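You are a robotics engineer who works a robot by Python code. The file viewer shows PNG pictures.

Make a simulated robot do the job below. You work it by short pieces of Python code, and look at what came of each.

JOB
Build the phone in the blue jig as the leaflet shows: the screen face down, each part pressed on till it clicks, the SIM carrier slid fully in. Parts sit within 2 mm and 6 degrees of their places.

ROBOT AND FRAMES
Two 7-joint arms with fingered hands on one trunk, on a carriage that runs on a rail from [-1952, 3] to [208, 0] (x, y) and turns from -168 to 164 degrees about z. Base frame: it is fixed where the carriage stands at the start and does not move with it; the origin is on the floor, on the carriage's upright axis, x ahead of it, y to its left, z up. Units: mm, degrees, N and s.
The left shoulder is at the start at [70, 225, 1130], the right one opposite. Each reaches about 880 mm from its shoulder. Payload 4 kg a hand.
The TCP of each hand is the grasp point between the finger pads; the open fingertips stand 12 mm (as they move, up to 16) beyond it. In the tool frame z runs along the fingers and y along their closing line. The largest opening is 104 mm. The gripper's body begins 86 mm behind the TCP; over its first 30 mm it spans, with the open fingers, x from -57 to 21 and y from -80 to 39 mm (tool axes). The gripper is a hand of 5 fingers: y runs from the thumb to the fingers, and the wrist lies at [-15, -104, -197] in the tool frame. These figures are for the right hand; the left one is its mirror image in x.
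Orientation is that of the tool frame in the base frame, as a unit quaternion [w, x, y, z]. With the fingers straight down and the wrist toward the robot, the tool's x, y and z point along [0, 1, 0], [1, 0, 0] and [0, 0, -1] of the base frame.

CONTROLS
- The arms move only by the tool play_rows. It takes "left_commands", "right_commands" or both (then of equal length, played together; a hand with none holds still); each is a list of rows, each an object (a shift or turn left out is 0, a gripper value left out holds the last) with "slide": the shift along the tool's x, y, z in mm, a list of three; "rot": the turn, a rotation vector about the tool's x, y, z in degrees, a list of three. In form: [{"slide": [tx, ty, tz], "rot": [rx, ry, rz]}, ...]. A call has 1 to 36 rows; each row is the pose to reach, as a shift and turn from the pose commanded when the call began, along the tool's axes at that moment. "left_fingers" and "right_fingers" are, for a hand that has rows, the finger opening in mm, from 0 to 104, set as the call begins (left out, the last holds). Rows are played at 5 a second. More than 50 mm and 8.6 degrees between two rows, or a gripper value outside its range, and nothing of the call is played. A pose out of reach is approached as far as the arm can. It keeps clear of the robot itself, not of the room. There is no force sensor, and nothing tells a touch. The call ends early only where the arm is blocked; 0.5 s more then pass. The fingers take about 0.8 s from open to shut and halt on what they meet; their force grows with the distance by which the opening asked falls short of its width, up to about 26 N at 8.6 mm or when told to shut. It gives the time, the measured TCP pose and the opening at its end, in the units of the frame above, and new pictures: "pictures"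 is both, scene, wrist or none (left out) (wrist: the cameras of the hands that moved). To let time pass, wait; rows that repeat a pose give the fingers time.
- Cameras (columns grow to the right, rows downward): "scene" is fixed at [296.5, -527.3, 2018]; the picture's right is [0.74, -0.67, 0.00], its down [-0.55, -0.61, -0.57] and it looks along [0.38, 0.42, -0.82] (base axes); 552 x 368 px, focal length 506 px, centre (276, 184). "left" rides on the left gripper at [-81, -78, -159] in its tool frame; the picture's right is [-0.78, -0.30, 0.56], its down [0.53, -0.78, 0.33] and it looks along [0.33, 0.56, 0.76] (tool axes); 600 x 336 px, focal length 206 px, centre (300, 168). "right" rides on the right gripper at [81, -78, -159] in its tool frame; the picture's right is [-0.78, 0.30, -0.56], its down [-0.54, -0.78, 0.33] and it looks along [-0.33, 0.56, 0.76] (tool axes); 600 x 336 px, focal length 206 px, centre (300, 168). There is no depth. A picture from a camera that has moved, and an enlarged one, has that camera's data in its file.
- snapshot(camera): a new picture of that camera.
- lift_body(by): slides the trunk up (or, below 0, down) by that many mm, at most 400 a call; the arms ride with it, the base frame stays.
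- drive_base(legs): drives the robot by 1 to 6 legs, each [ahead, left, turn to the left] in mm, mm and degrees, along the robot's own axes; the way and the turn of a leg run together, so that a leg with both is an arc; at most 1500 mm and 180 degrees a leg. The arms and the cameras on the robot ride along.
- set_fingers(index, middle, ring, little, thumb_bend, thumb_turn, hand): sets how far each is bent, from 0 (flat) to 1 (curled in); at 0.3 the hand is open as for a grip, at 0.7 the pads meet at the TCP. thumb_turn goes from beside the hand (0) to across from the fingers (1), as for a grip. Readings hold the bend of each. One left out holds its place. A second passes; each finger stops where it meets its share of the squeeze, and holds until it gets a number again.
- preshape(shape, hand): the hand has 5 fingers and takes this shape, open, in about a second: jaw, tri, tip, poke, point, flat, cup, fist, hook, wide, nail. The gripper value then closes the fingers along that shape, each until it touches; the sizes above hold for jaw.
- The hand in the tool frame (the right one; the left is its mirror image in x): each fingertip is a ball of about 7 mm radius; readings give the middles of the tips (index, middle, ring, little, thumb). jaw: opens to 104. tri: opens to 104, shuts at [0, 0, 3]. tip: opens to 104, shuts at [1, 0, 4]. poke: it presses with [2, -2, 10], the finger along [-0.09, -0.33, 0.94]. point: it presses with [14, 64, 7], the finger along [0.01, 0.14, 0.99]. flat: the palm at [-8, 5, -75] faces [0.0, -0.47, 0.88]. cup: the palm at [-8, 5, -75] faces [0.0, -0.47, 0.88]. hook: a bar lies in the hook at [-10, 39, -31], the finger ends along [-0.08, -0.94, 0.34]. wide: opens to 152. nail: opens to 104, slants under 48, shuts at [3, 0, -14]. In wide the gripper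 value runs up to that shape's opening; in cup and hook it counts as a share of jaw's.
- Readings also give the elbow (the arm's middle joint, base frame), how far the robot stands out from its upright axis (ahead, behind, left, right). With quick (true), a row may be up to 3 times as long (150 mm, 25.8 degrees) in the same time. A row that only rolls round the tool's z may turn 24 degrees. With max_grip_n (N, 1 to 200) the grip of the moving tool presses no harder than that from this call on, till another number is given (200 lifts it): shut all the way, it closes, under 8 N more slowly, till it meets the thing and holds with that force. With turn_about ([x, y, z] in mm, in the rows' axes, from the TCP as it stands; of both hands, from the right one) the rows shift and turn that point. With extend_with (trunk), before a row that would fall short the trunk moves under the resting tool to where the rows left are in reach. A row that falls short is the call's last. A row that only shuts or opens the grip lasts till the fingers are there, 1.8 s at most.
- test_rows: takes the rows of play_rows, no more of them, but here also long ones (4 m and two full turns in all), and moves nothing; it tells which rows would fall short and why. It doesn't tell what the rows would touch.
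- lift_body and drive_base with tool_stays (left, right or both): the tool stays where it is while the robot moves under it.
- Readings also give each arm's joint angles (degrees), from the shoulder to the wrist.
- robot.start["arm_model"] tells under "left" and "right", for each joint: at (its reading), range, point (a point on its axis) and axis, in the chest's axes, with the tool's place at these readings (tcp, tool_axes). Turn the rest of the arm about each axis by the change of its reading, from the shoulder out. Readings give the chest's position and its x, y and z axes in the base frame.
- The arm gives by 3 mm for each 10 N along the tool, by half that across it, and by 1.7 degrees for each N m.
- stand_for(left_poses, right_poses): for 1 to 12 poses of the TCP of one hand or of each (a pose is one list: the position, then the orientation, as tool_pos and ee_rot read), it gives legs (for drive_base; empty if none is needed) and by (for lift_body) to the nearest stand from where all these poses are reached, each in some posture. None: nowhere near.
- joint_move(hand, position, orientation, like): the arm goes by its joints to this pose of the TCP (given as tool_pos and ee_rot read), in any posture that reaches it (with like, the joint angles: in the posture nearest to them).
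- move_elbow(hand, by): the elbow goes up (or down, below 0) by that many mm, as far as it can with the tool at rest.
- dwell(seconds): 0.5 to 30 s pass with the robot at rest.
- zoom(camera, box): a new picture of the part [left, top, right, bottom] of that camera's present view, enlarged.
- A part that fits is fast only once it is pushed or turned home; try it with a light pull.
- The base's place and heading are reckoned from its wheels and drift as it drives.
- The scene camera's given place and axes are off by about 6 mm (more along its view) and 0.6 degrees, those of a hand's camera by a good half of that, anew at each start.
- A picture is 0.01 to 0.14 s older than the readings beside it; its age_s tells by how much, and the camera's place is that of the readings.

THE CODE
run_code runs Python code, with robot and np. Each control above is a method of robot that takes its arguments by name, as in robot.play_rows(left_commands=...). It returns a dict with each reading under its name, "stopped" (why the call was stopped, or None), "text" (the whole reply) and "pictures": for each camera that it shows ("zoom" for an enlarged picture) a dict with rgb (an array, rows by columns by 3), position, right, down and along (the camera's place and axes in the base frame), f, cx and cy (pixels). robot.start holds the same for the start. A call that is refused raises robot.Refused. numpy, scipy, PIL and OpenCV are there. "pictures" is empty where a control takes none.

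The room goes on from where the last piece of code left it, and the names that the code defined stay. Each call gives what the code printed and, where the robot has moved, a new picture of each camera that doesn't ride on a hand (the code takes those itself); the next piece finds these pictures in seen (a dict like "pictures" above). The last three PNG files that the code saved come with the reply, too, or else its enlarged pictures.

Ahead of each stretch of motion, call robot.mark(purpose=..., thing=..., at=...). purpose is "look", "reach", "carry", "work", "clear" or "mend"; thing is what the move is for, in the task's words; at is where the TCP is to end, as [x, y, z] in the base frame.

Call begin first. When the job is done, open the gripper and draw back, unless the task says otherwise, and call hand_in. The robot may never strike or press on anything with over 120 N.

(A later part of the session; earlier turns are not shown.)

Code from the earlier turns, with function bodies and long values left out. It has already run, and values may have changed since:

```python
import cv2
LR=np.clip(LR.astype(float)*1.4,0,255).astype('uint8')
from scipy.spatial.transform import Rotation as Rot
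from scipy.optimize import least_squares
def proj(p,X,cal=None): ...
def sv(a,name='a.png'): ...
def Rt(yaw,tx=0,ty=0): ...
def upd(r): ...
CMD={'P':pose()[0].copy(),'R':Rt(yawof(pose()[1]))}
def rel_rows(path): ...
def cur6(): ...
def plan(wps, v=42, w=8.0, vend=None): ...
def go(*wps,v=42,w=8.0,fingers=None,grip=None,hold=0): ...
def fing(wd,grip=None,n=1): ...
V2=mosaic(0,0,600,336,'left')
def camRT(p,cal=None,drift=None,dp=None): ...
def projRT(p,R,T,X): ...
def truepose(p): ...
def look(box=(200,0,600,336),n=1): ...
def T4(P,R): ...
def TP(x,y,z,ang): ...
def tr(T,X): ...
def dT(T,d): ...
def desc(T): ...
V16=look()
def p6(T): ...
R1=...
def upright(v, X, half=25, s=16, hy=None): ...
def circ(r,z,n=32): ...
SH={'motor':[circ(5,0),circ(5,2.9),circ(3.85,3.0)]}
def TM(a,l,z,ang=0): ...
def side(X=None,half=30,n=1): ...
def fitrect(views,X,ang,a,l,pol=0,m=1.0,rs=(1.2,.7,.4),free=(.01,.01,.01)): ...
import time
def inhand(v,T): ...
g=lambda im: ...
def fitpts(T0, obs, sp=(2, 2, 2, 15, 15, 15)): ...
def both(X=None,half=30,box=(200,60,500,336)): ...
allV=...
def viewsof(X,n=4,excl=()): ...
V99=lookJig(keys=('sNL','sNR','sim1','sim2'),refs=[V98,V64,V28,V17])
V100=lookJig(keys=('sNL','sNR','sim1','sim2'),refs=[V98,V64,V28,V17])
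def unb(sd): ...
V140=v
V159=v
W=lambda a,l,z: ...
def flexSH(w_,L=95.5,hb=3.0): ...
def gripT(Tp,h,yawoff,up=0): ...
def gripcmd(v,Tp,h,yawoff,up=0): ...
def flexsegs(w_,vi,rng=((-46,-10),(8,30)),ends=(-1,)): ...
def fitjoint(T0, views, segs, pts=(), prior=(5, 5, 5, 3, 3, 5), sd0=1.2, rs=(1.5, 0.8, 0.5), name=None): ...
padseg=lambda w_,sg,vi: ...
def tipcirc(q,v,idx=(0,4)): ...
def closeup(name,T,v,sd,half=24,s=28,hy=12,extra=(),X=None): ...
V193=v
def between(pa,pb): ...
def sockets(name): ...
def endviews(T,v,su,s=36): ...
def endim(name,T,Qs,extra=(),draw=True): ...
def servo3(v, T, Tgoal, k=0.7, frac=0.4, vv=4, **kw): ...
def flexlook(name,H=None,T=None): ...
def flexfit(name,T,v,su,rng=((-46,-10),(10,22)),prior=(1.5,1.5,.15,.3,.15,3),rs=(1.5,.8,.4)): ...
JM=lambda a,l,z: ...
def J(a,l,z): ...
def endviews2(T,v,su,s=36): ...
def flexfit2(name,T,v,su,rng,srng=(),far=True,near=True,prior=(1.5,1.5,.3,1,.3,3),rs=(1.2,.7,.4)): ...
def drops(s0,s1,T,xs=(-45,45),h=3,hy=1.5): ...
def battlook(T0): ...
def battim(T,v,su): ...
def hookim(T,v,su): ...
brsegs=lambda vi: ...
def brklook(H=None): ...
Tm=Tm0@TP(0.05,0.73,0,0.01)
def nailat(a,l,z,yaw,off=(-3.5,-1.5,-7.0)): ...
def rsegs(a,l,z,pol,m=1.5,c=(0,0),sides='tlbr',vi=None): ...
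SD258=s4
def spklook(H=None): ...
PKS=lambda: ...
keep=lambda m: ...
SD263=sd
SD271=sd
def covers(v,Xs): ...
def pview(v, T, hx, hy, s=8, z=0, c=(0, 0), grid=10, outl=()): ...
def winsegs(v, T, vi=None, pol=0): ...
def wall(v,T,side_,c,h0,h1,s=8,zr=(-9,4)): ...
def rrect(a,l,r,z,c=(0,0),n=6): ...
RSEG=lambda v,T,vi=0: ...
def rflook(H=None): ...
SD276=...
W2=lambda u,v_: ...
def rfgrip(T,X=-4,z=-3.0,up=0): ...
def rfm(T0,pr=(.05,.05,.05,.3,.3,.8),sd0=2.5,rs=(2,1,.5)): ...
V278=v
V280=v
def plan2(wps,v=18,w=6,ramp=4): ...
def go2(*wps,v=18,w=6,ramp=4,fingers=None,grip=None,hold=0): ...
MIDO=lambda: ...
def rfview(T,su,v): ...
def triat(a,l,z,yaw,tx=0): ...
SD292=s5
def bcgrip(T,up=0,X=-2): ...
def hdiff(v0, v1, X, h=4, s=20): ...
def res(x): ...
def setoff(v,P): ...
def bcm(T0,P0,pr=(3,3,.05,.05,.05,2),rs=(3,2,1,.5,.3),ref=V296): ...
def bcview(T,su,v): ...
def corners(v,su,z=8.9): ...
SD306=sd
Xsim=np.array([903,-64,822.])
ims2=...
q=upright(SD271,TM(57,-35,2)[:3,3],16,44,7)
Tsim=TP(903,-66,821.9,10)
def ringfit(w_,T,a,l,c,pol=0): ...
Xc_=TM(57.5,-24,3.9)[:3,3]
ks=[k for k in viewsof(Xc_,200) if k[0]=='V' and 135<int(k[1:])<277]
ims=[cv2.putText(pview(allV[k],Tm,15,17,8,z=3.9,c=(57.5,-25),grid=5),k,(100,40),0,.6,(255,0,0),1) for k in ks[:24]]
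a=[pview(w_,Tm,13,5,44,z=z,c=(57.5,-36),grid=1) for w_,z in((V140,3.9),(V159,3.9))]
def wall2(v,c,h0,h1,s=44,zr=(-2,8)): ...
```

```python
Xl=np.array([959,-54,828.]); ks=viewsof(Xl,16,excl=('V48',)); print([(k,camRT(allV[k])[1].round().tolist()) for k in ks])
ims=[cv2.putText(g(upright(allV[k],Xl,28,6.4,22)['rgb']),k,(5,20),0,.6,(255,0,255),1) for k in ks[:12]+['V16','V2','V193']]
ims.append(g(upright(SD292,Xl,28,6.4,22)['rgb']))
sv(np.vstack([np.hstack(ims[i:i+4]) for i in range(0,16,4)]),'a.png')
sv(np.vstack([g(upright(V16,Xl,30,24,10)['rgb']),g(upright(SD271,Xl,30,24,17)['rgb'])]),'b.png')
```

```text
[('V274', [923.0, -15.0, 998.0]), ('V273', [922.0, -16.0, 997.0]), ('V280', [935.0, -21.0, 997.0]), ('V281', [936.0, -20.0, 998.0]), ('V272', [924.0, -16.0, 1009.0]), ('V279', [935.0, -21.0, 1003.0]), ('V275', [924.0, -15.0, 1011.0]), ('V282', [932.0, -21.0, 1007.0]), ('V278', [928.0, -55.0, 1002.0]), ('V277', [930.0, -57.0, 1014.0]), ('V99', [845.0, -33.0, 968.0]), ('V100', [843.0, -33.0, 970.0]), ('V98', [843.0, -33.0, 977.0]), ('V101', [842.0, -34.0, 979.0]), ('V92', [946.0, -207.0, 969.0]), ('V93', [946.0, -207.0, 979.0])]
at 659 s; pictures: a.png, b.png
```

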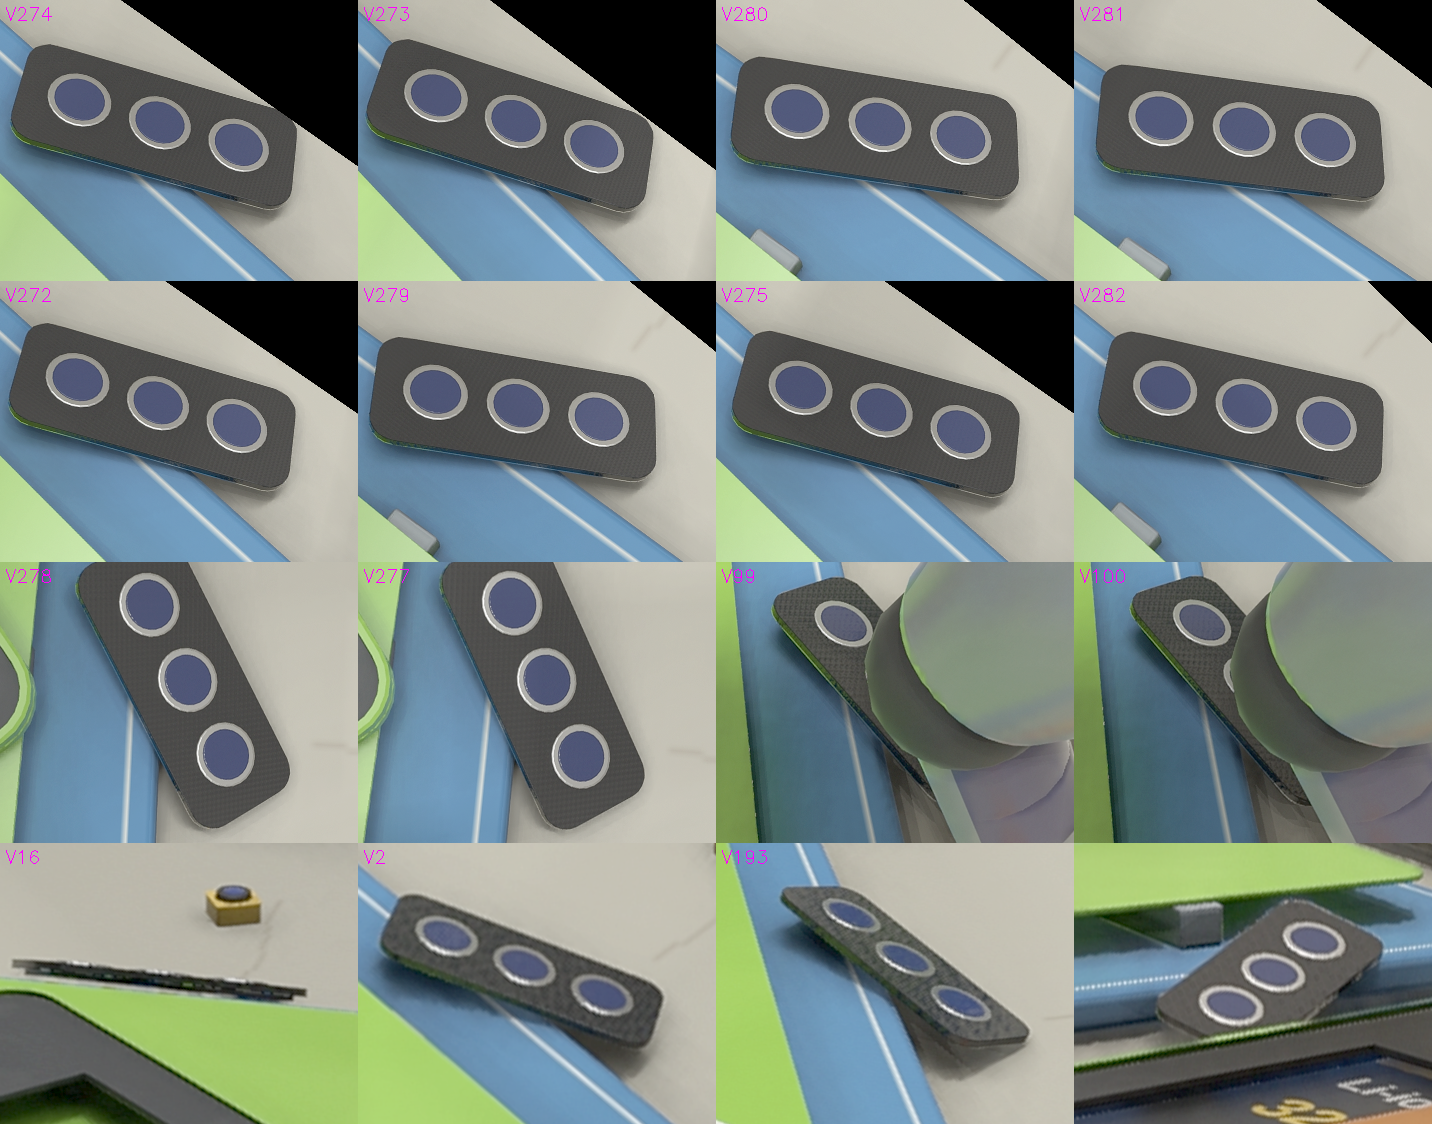

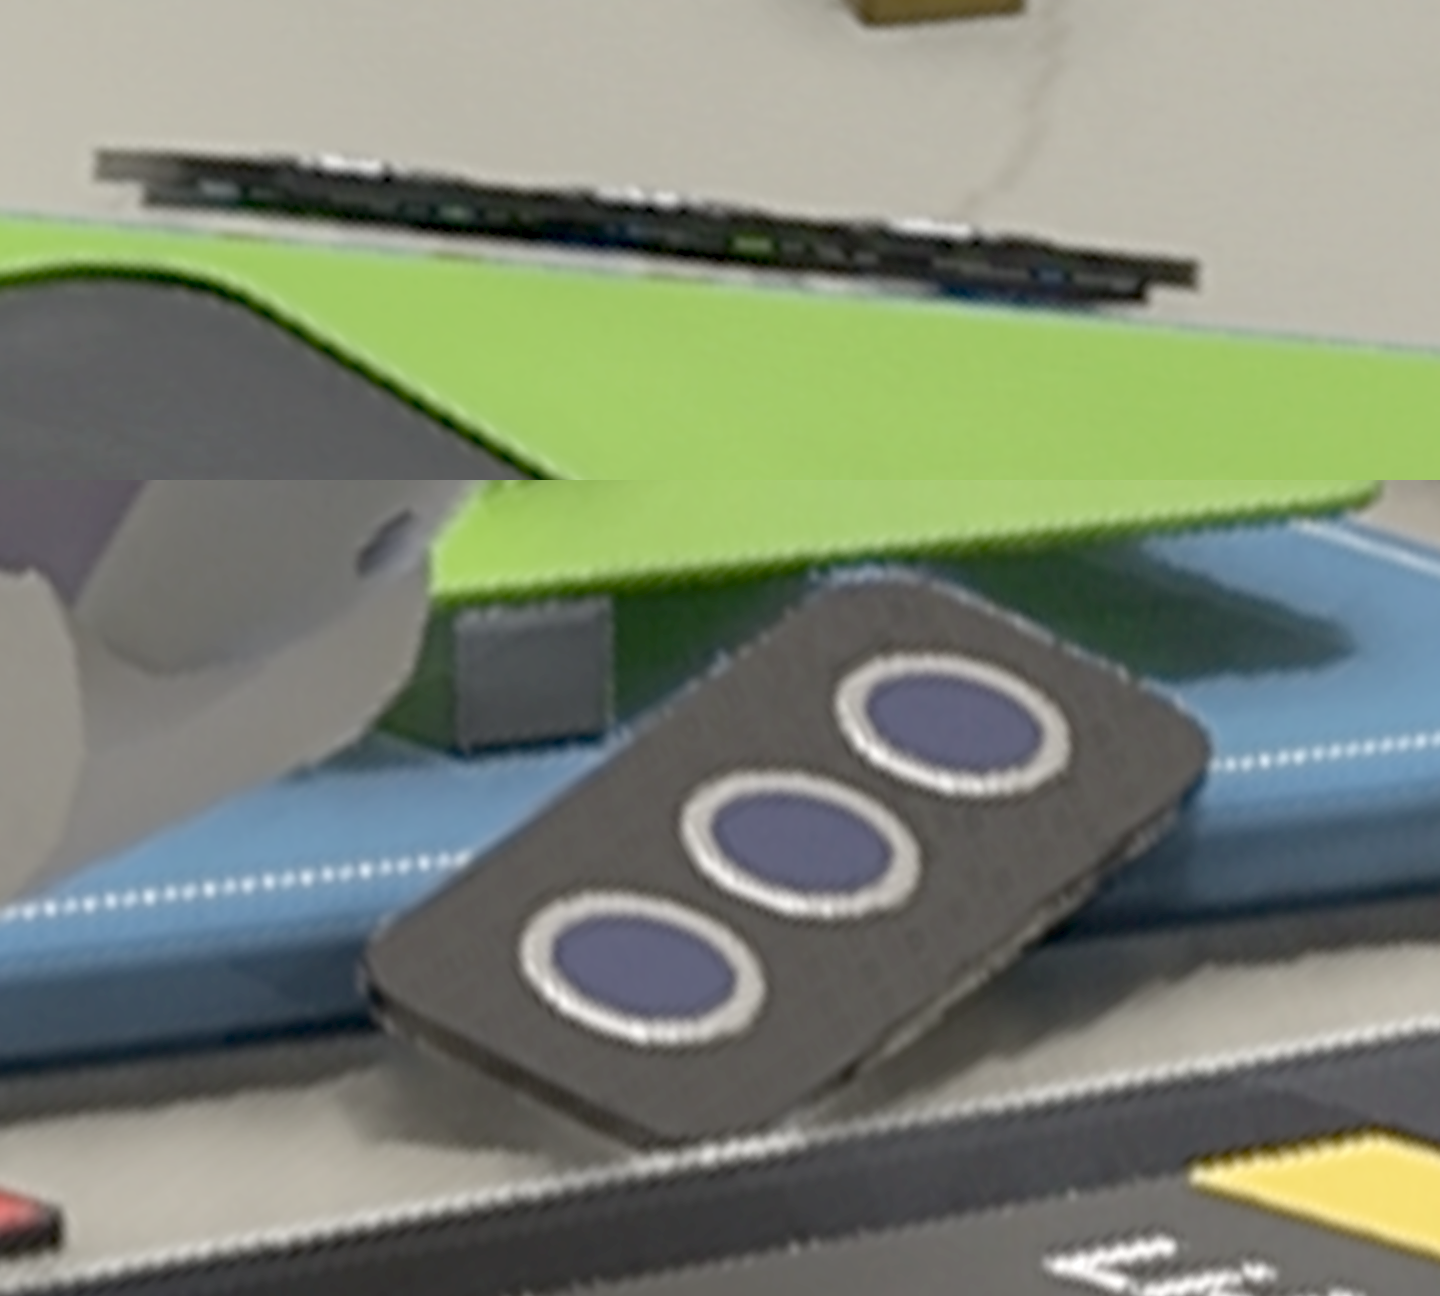

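```python
Q=lambda w_:upright(w_,Xl,28,6.4,22); qS=upright(SD271,Xl,30,24,17); qS=upright(unb(SD271),Xl,30,24,17) if False else qS
ob=[(Q(V280),(13,0,0),(796.5-716,111),.2),(Q(V280),(0,0,0),(880-716,124),.2),(Q(V280),(-13,0,0),(961-716,137.5),.2),
    (Q(V193),(13,0,0),(851-716,915-843),.4),(Q(V193),(0,0,0),(905-716,958-843),.4),(Q(V193),(-13,0,0),(961-716,1003-843),.4),
    (qS,(13,0,0),(953,725-480),.4),(qS,(0,0,0),(800,844-480),.4),(qS,(-13,0,0),(643,969-480),.4),
    (qS,(-23,0,0),(505,1060-480),1.5),(qS,(0,-10,0),(960,945-480),1.5),(qS,(0,10,0),(640,750-480),1.5)]
T0=T4(Xl,Rot.from_euler('ZYX',[28,-12,22],degrees=True).as_matrix())
Tlc=fitpts(T0,ob,sp=(5,5,5,15,15,15)); print(desc(Tlc))
sv(np.hstack([pview(V280,Tlc,27,14,13,grid=5),pview(V278,Tlc,27,14,13,grid=5)]),'a.png')
sv(np.hstack([pview(SD271,Tlc,27,14,13,grid=5),pview(V2,Tlc,27,14,13,grid=5)]),'b.png')
```

```text
res [ 1.6 -2.   1.  -1.8  0.6 -2.2 -3.7  1.8 -3.9  1.8 -4.   1.7 -0.7 -0.5 -0.7 -0.5 -0.8 -0.7  0.1 -0.   1.   0.1 -1.3 -0.5]
[962.1  -54.78 829.88  29.71 -12.13  22.4 ]
at 659 s; pictures: a.png, b.png
```

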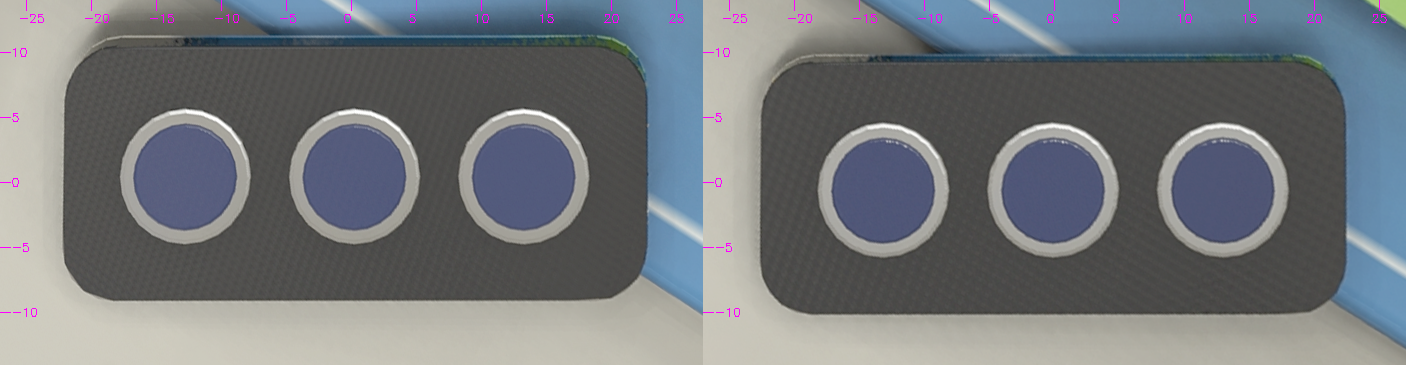

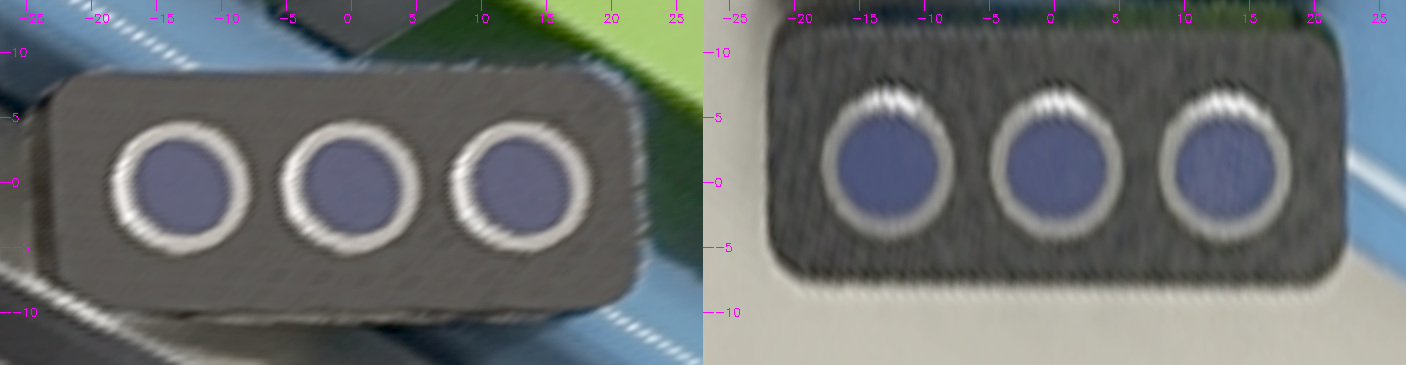

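```python
Tlc=Tlc@TP(0,-0.1,-0.25,0)
SH['lens']=[rrect(45,19.4,4,0)]+[circ(5,.25,24)+[x,0,0] for x in(-13,0,13)]
def lcgrip(T,up=0,X=2.5,roll=18,pitch=-6):
    R_=Rot.from_euler('ZYX',[desc(T)[3],pitch,roll],degrees=True).as_matrix()@Rt(-90)
    return p6(T4(tr(T,[X,-9.7,0])-R_@np.array([-2.3,9.3,-8.5+up]),R_))
p0=lcgrip(Tlc); p=lcgrip(Tlc,11); Th=T4(p0[:3],Rt(*p0[3:])); print(p0,p)
print('index ring',tr(Th,[[-10,13+20.5,-10.6],[6,13+20.5,-10.6]]),'thumb nail',tr(Th,[-2.3,-13,-7]),'thumb ring',tr(Th,[-2.3,-41,-13.3]),'high edge in hand',tr(np.linalg.inv(Th),tr(Tlc,[2.5,9.7,0])))
p[:3]-=[-0.3,1.0,0.5]
wps=[[940,-110,878,-68,p[4]*.6,p[5]*.6],list(lcgrip(Tlc,22)-[-0.3,1,.5,0,0,0]),list(p)]
t_=robot.test_rows(left_commands=rel_rows(plan(wps+[list(p0)],28,6)))['text']; print(t_)
if t_.startswith('every'):
    robot.mark(purpose='reach',thing='camera cover',at=[float(x) for x in p0[:3]])
    upd(robot.preshape(shape='nail',hand='left'))
    go(*wps,v=26,w=6,fingers=21,grip=7.5,hold=1)
    time.sleep(1); v=look((150,0,600,336)); V307=v; s4=side(Tlc[:3,3],60); SD307=s4; print(v['w'],v['tips'][[0,4]])
    setoff(v,CMD['P']+[-0.3,1.0,0.5])
    sv(closeup('lens',Tlc,v,s4,half=34,s=20,hy=20,X=Tlc[:3,3]+[0,0,6]),'a.png')
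```

```text
[966.17 -49.58 821.59 -60.29  18.     6.  ] [966.9  -53.07 831.99 -60.29  18.     6.  ]
index ring [[974.97 -85.01 820.27]
 [988.79 -77.13 821.95]] thumb nail [958.16 -42.41 831.96] thumb ring [944.59 -21.73 846.53] high edge in hand [ -3.09 -10.03  -9.95]
every row is in reach
left fingertips at the last pose, as now bent (base frame): [[971.0, -74.0, 809.0], [987.0, -65.0, 811.0], [987.0, -49.0, 879.0], [997.0, -44.0, 887.0], [952.0, -25.0, 828.0]]
t 662.4 at [967.1 -55.  831.7] err [-0.1  -0.93  0.21] rot err [ 0.01 -0.13  0.01] w 21.7
side reg 7 [-0.9  -0.15 -0.   -0.07  0.09 -0.12]
21.7 [[ -3.3  17.7 -13.4]
 [ -2.8 -18.2 -15. ]]
at 662 s; pictures: scene, a.png
```

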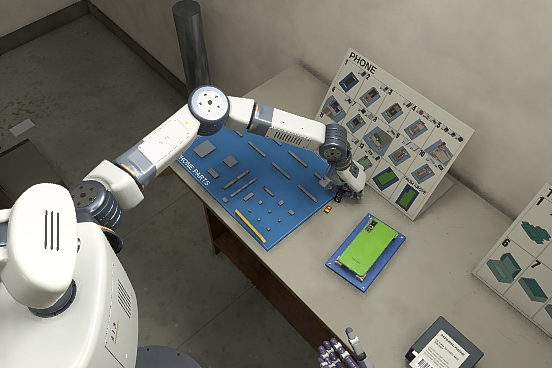

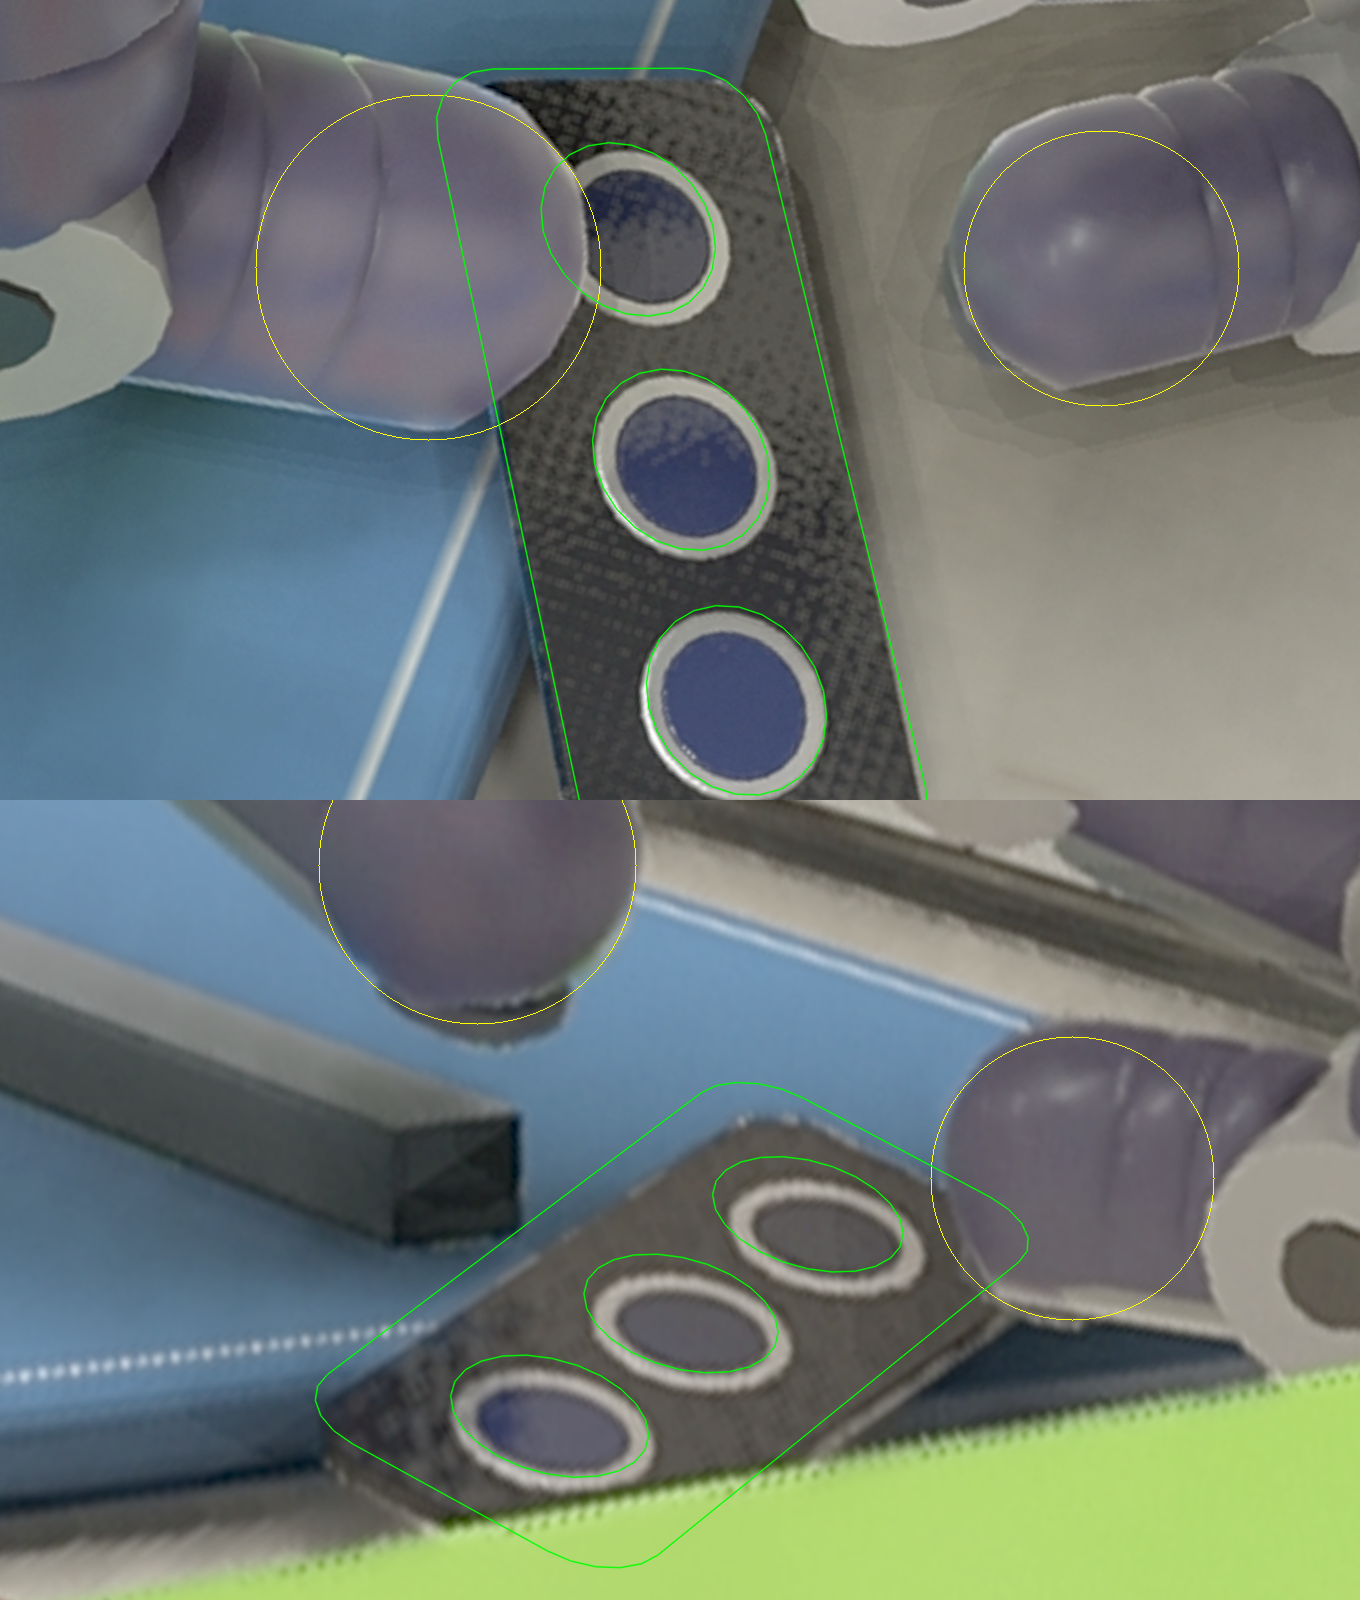

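```python
def lcfit(T0,views,prior=(3,3,3,5,5,5),rs=(1.2,.8,.5),which=(-13,0,13),extra=(),verbose=True):
    # ring edges (outer r=5 bright inside, inner r=4 dark inside) sampled radially
    d=np.zeros(6); ang=np.linspace(0,2*np.pi,28,endpoint=False); rob=lambda z:np.sign(z)*np.sqrt(2*np.log1p(z*z/2))
    for r in rs:
        T=dT(T0,d); D=[]
        for w_ in views:
            RT=camRT(w_); k0=w_['f']/np.linalg.norm(T[:3,3]-RT[1]); gr=cv2.GaussianBlur(w_['rgb'].astype(np.float32).min(2),(0,0),1.0)
            for x in which:
                u=np.stack([np.cos(ang),np.sin(ang),0*ang],-1); s=np.arange(-r,r+.01,.05)
                P=np.array([x,0,.25])+u[:,None]*(4.5+s)[None,:,None]; uv=proj(w_,tr(T,P)).astype(np.float32); pr=cv2.remap(gr,uv[...,0],uv[...,1],cv2.INTER_LINEAR)
                lo=pr.min(1,keepdims=True); hi=pr.max(1,keepdims=True); wt=np.clip(pr-(lo+hi)/2,0,None); sc=(wt*s).sum(1)/(wt.sum(1)+1e-6)
                ok=((hi-lo)[:,0]>25)&(pr[:,0]<(lo+hi)[:,0]/2)&(pr[:,-1]<(lo+hi)[:,0]/2)
                if ok.sum()<5: continue
                X=np.array([x,0,.25])+u*4.5; U=proj(w_,tr(T,X+u*sc[:,None])); tg=proj(w_,tr(T,X+np.stack([-u[:,1],u[:,0],0*ang],-1)*.1))-proj(w_,tr(T,X)); tg/=np.linalg.norm(tg,axis=1)[:,None]
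                D.append((w_,RT,X[ok],U[ok],np.stack([-tg[:,1],tg[:,0]],1)[ok],k0))
        f=lambda d:np.r_[np.concatenate([rob(((projRT(w_,*RT,tr(dT(T0,d),X))-U)*N).sum(1)/k0/.08)*.5 for w_,RT,X,U,N,k0 in D]),d/np.array(prior)]
        s_=least_squares(f,d); d=s_.x
    if verbose: print('lcfit',[len(x[2]) for x in D],'rms %.2f'%np.sqrt(np.mean(s_.fun[:-6]**2)))
    return dT(T0,d)
qa=upright(v,Tlc[:3,3]+[0,0,6],34,20,20); qb=upright(s4,Tlc[:3,3]+[0,0,6],34,20,20)
ob=[(qa,(13,0,.25),(641,238),.2),(qa,(0,0,.25),(686,467),.2),(qa,(-13,0,.25),(735,707),.2),(qb,(13,0,.25),(826,1238-800),.2),(qb,(0,0,.25),(691,1331-800),.2),(qb,(-13,0,.25),(553,1431-800),.2)]
T=fitpts(Tlc,ob,sp=(5,5,5,2,2,2)); T=lcfit(T,[v,s4],rs=(1.2,1,.9)); print(desc(T),inhand(v,T)[:3,3]); Tlc2=T
sv(closeup('lens',T,v,s4,half=34,s=20,hy=20,X=Tlc[:3,3]+[0,0,6]),'a.png')
```

```text
res [ 0.4 -0.6  0.6 -0.6  0.4 -0.6 -0.9  0.1 -0.5  0.6 -0.5  0.2]
lcfit [28, 28, 21, 26, 25, 23] rms 0.60
[962.51 -55.   828.62  27.56 -11.12  19.08] [-5.1   0.39  2.86]
at 662 s; pictures: a.png
```

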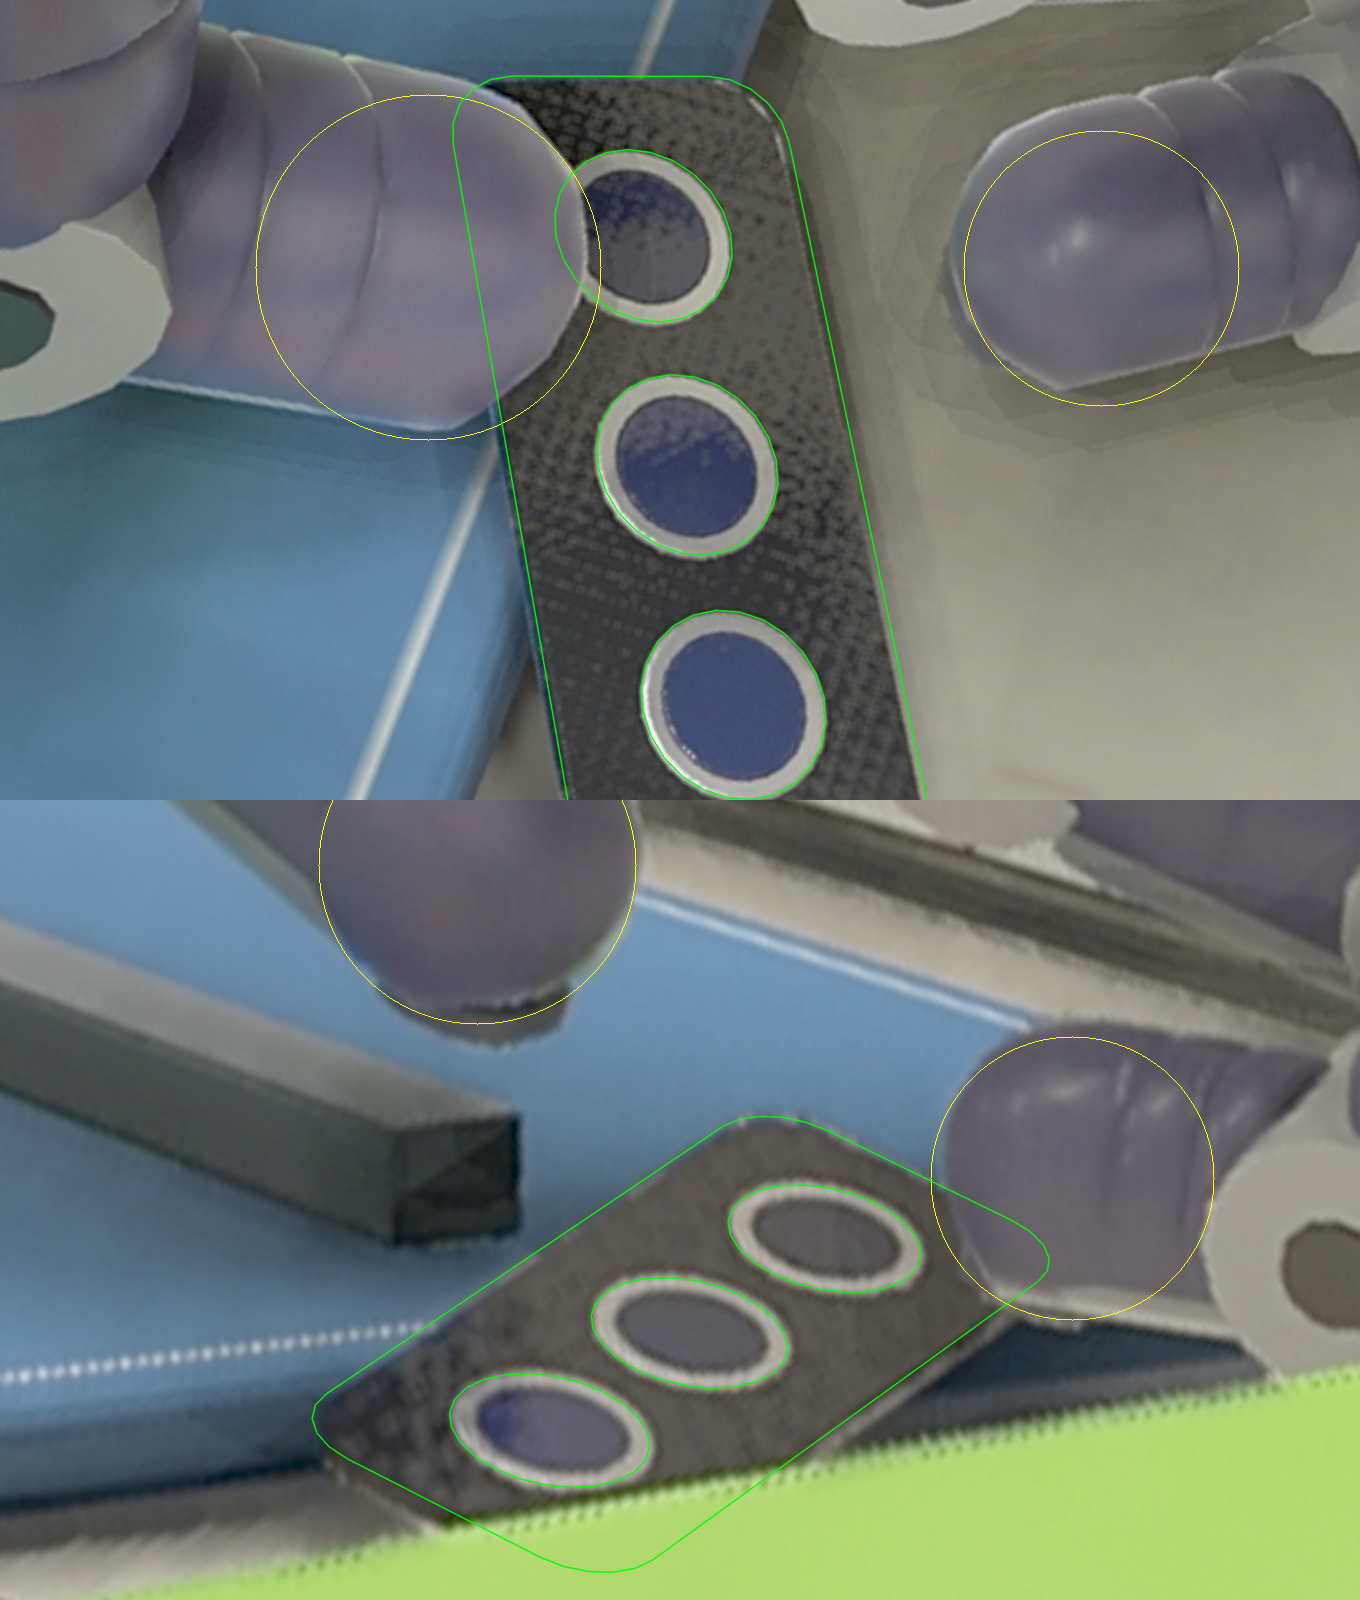

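```python
print(cur6(), desc(Tlc2))
for X,roll,pitch in [(2.5,18,-6),(3.5,14,-3),(3,14,-6),(3,12,-6),(2,14,-8),(0,14,-8)]:
    q=lcgrip(Tlc2,0,X,roll,pitch); Th=T4(q[:3],Rt(*q[3:]))
    print(X,roll,pitch,'q',q.round(1))
    print('  index ring',tr(Th,[-10,33.5,-10.6]).round(1),tr(Th,[6,33.5,-10.6]).round(1),'index nail',tr(Th,[-6,13,-7]).round(1),tr(Th,[1,13,-7]).round(1),'thumb nail',tr(Th,[-6,-14,-7]).round(1),tr(Th,[1,-14,-7]).round(1))
    Hh=np.linalg.inv(Th)@Tlc2
    print('  high edge top in tool',tr(Hh,[X,9.7,0]).round(1),'low',tr(Hh,[X,-9.7,0]).round(1))
print([tr(Tlc2,p).round(1) for p in ([22.5,9.7,0],[22.5,-9.7,0],[-22.5,9.7,0],[-22.5,-9.7,0])])
sv(closeup('lens',Tlc2,V307,SD307,half=36,s=18,hy=20))
```

```text
[967.2  -54.07 831.49 -60.29  18.     6.  ] [962.51 -55.   828.62  27.56 -11.12  19.08]
2.5 18 -6 q [966.7 -50.2 821.1 -62.4  18.    6. ]
  index ring [974.1 -86.  819.7] [988.2 -78.6 821.4] index nail [967.9 -66.  823.1] [974.  -62.8 823.8] thumb nail [955.2 -43.6 831.3] [961.4 -40.4 832.1]
  high edge top in tool [ -2.9 -10.1  -8.8] low [-2.3  9.3 -8.5]
3.5 14 -3 q [967.5 -50.2 820.3 -62.4  14.    3. ]
  index ring [974.8 -86.  822. ] [989.  -78.6 822.8] index nail [968.7 -65.8 823.6] [974.9 -62.5 824. ] thumb nail [956.2 -42.7 830.2] [962.4 -39.5 830.5]
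  high edge top in tool [ -3.2 -10.  -10.2] low [-2.3  9.3 -8.5]
3 14 -6 q [967.4 -50.3 820.4 -62.4  14.    6. ]
  index ring [974.6 -86.1 821.5] [988.7 -78.7 823.2] index nail [968.4 -65.9 823.4] [974.5 -62.7 824.1] thumb nail [955.6 -43.  829.9] [961.8 -39.8 830.6]
  high edge top in tool [ -2.9 -10.  -10.2] low [-2.3  9.3 -8.5]
3 12 -6 q [967.5 -50.5 820.  -62.4  12.    6. ]
  index ring [974.5 -86.2 822.3] [988.7 -78.9 824. ] index nail [968.4 -66.  823.5] [974.6 -62.8 824.2] thumb nail [955.6 -42.9 829.1] [961.8 -39.6 829.8]
  high edge top in tool [ -2.9  -9.9 -10.9] low [-2.3  9.3 -8.5]
2 14 -8 q [966.7 -50.7 820.3 -62.4  14.    8. ]
  index ring [973.8 -86.5 821. ] [987.9 -79.2 823.3] index nail [967.6 -66.3 823.1] [973.7 -63.1 824. ] thumb nail [954.6 -43.5 829.5] [960.8 -40.3 830.5]
  high edge top in tool [ -2.6 -10.  -10.2] low [-2.3  9.3 -8.5]
0 14 -8 q [964.9 -51.6 819.9 -62.4  14.    8. ]
  index ring [972.1 -87.4 820.7] [986.2 -80.1 822.9] index nail [965.8 -67.2 822.7] [972.  -64.  823.6] thumb nail [952.9 -44.4 829.1] [959.  -41.2 830.1]
  high edge top in tool [ -2.6 -10.  -10.2] low [-2.3  9.3 -8.5]
[array([977.3, -36.9, 836.1]), array([986.9, -52.6, 829.9]), array([938.2, -57.4, 827.4]), array([947.7, -73.1, 821.2])]
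at 662 s; pictures: a.png
```

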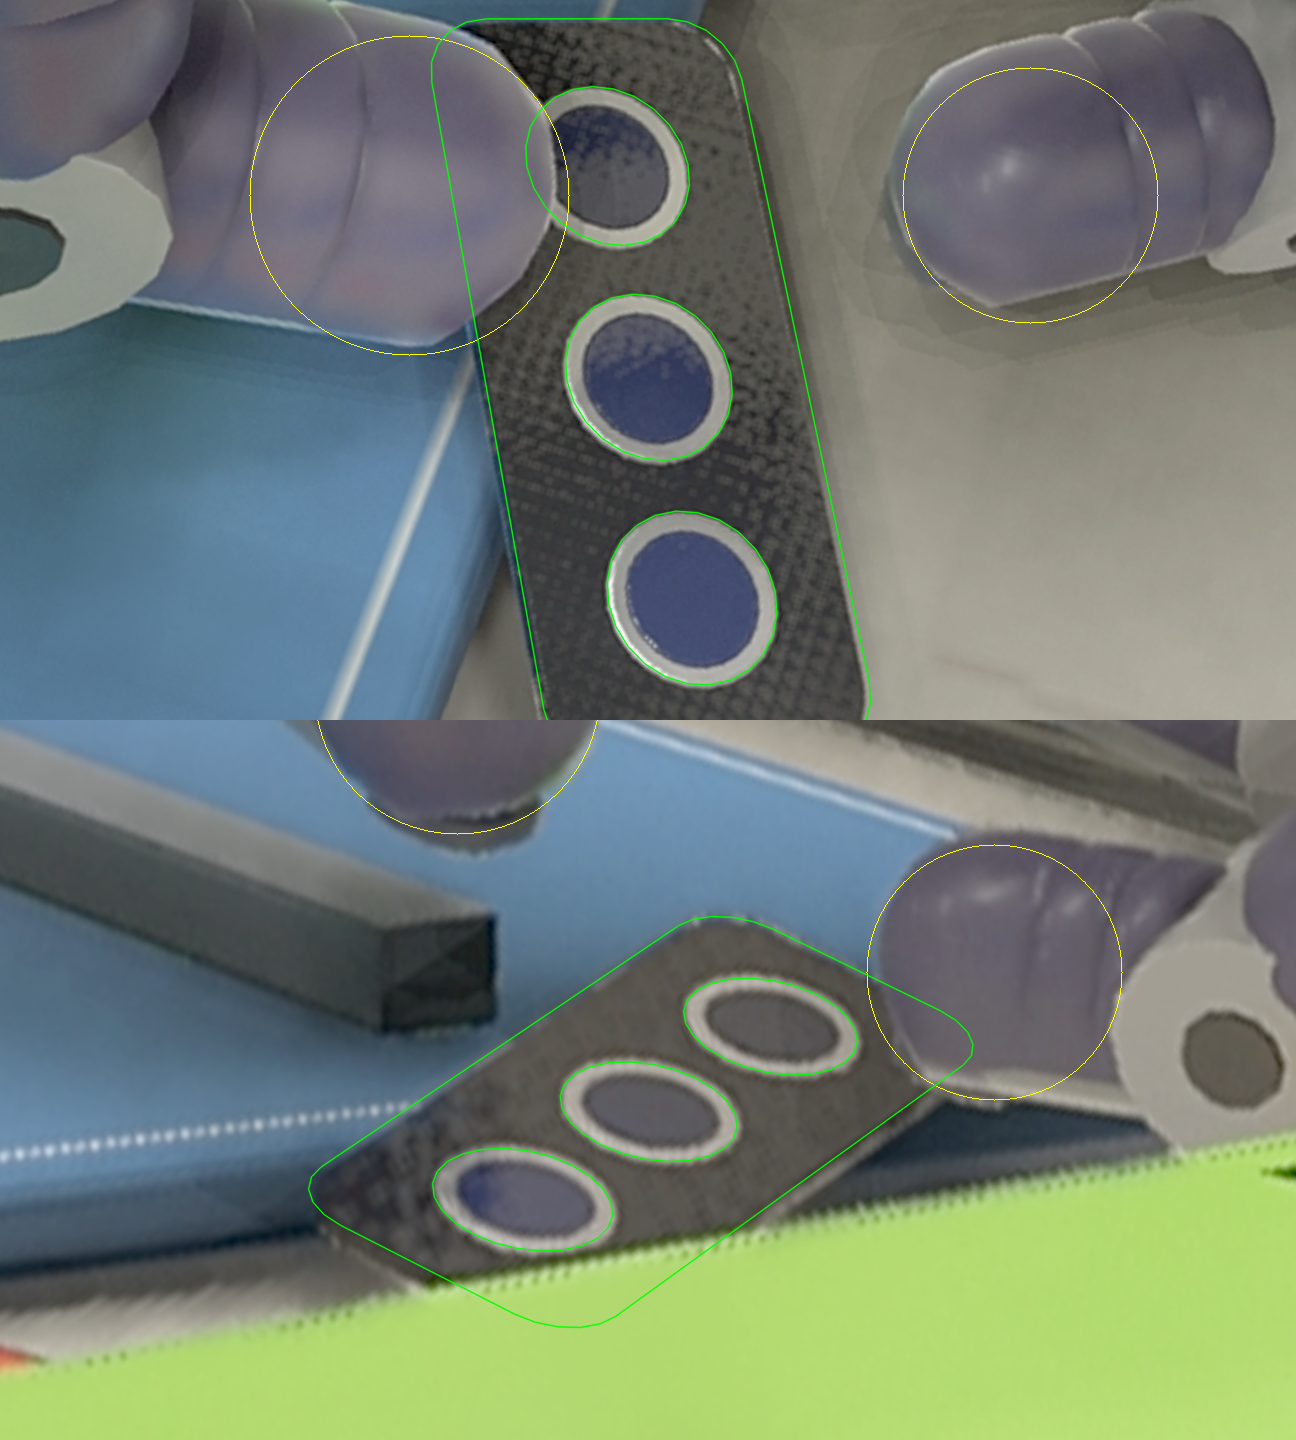

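```python
q=lcgrip(Tlc2,0,3,15,-4.5); Th=T4(q[:3],Rt(*q[3:])); print(q,tr(Th,[-10,33.5,-10.6]))
qc=q.copy(); qc[:3]-=np.array([-.4,.95,.35])
robot.mark(purpose='reach',thing='camera cover',at=qc[:3].tolist())
m=qc.copy(); m[:3]+=-Th[:3,2]*4.5
go(list(m),list(qc),v=4,w=3)
v,s4=both(Tlc2[:3,3],40); V308,SD308=v,s4
setoff(v,CMD['P']+np.array([-.4,.95,.35])) if False else None
print(truepose(v)[0]-CMD['P'])
Tl3=lcfit(Tlc2,[v,s4],rs=(1.2,1,.9),which=(-13,0)); print(desc(Tl3),desc(inhand(v,Tl3)))
sv(closeup('lens',Tl3,v,s4,half=36,s=18,hy=20))
```

```text
[967.17 -50.29 820.48 -62.44  15.     4.5 ] [974.46 -86.08 821.26]
t 663.6 at [965.9 -51.1 820.4] err [-1.67  0.14  0.27] rot err [ 0.04 -0.15  0.09] w 21.2
side reg 7 [-0.71 -0.18 -0.17 -0.06  0.11 -0.11]
updTm: too few 0
regM pts 1 inl 11 dp [ 0.59  0.43 -0.79  0.01 -0.02 -0.01] true [966.49 -50.67 819.61] -cmd [-1.07  0.57 -0.52]
[-1.07  0.57 -0.52]
lcfit [28, 28, 25, 24] rms 0.56
[961.58 -56.5  829.01  27.76 -11.06  18.82] [  -6.27    0.22  -10.36   -1.76    6.14 -176.22]
at 664 s; pictures: scene, a.png
```

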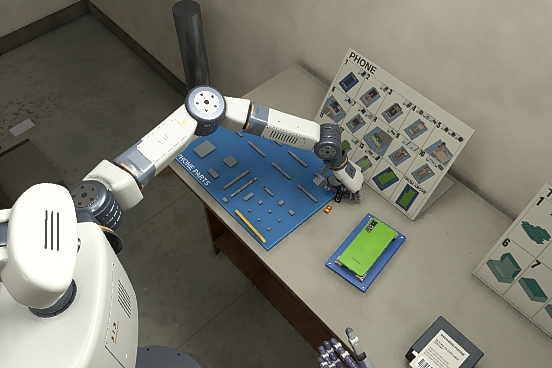

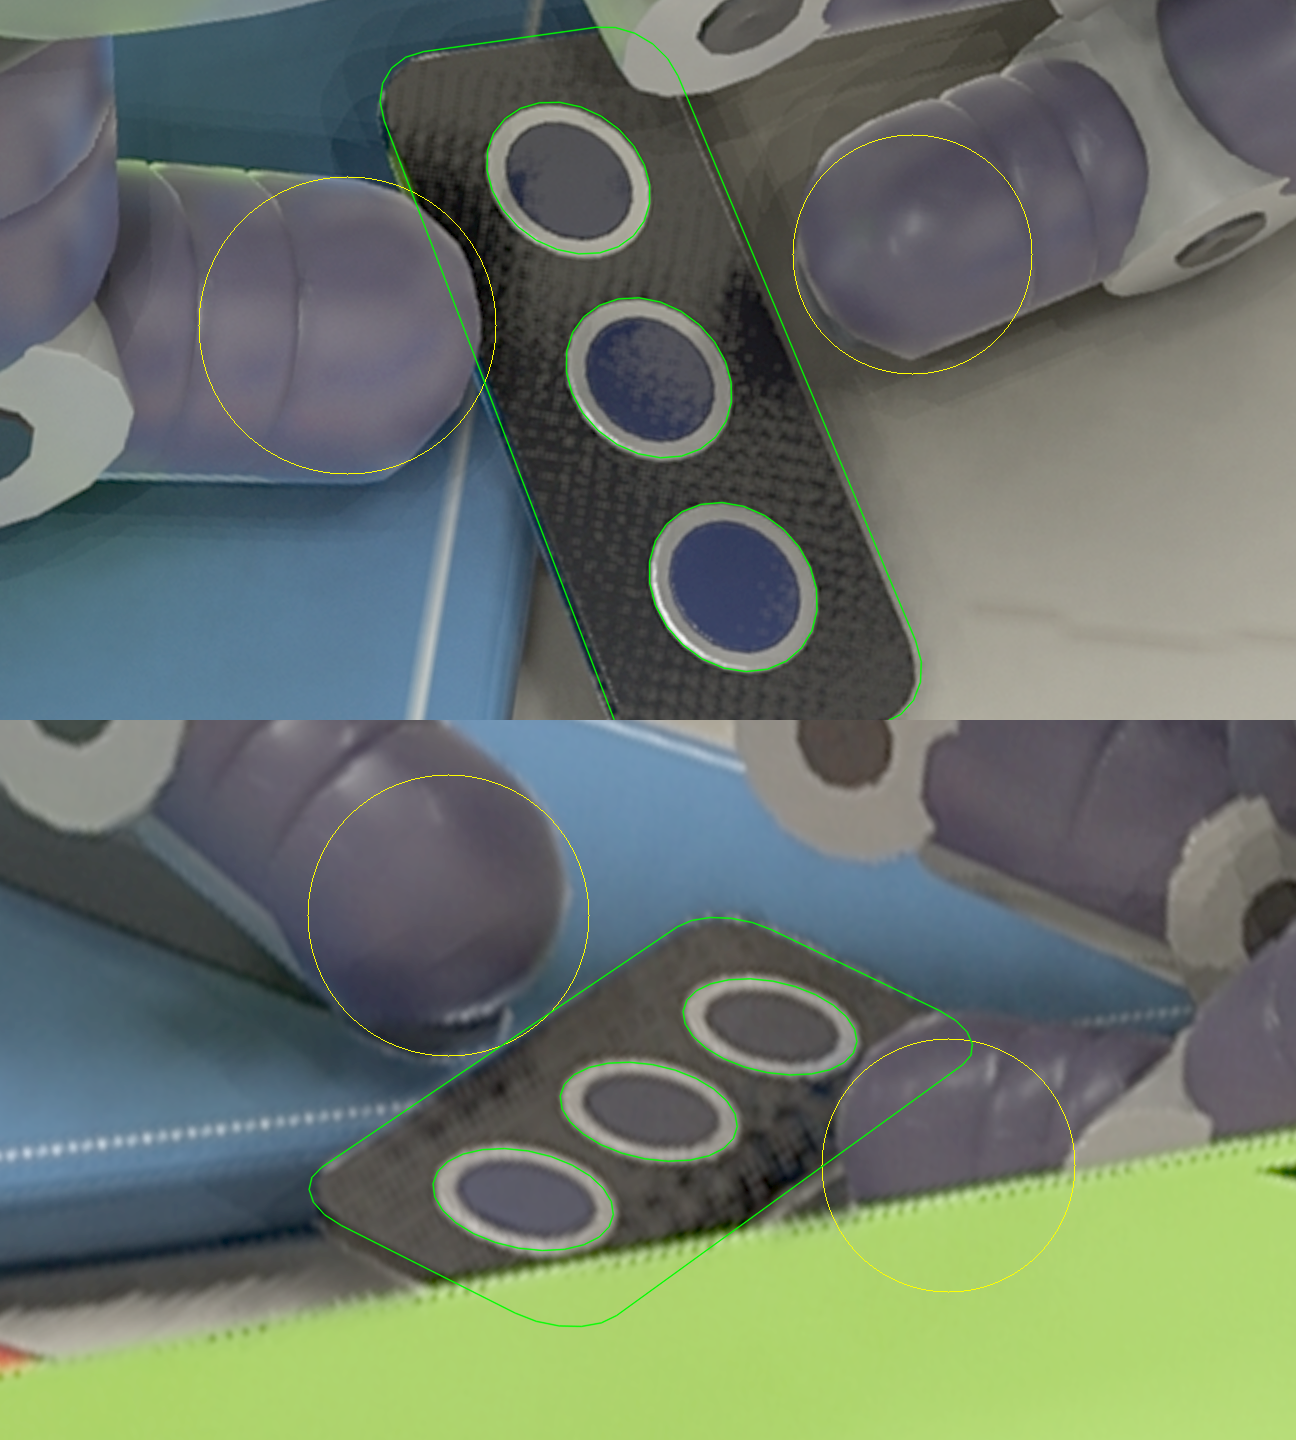

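```python
fing(0,7.5,n=3)
v,s4=both(Tlc2[:3,3],40); V309,SD309=v,s4
setoff(v,CMD['P']+np.array([-.5,.9,.2]))
Tl4=lcfit(Tl3,[v,s4],rs=(2.5,1.5,1,.9),which=(-13,0,13)); print(desc(Tl4),desc(inhand(v,Tl4)))
Tl4b=lcfit(Tl4,[v],rs=(1,.9),which=(-13,0,13)); print(desc(Tl4b),desc(inhand(v,Tl4b)))
sv(closeup('lens',Tl4,v,s4,half=36,s=18,hy=20))
```

```text
w 13.1 [[-2.9, 14.1, -13.0], [9.4, -4.0, -55.5], [24.7, -7.2, -63.7], [35.5, -7.5, -69.7], [-2.8, -15.0, -15.4]] [-0.97 -0.56  0.77]
side reg 7 [-0.84 -0.24 -0.11 -0.06  0.1  -0.11]
updTm: too few 0
regM pts 1 inl 11 dp [ 0.01  1.04 -1.04  0.01 -0.02 -0.01] true [966.61 -50.76 819.86] -cmd [-0.96  0.48 -0.27]
lcfit [28, 28, 22, 12, 12, 9] rms 0.54
[961.38 -55.75 829.23  31.07 -11.65  15.69] [  -6.8    -0.37   -9.71   -5.07    5.9  -179.05]
lcfit [28, 28, 22] rms 0.24
[962.24 -55.67 827.96  30.99 -11.56  15.63] [  -6.11    0.29   -8.52   -4.96    5.83 -179.12]
at 665 s; pictures: scene, a.png
```

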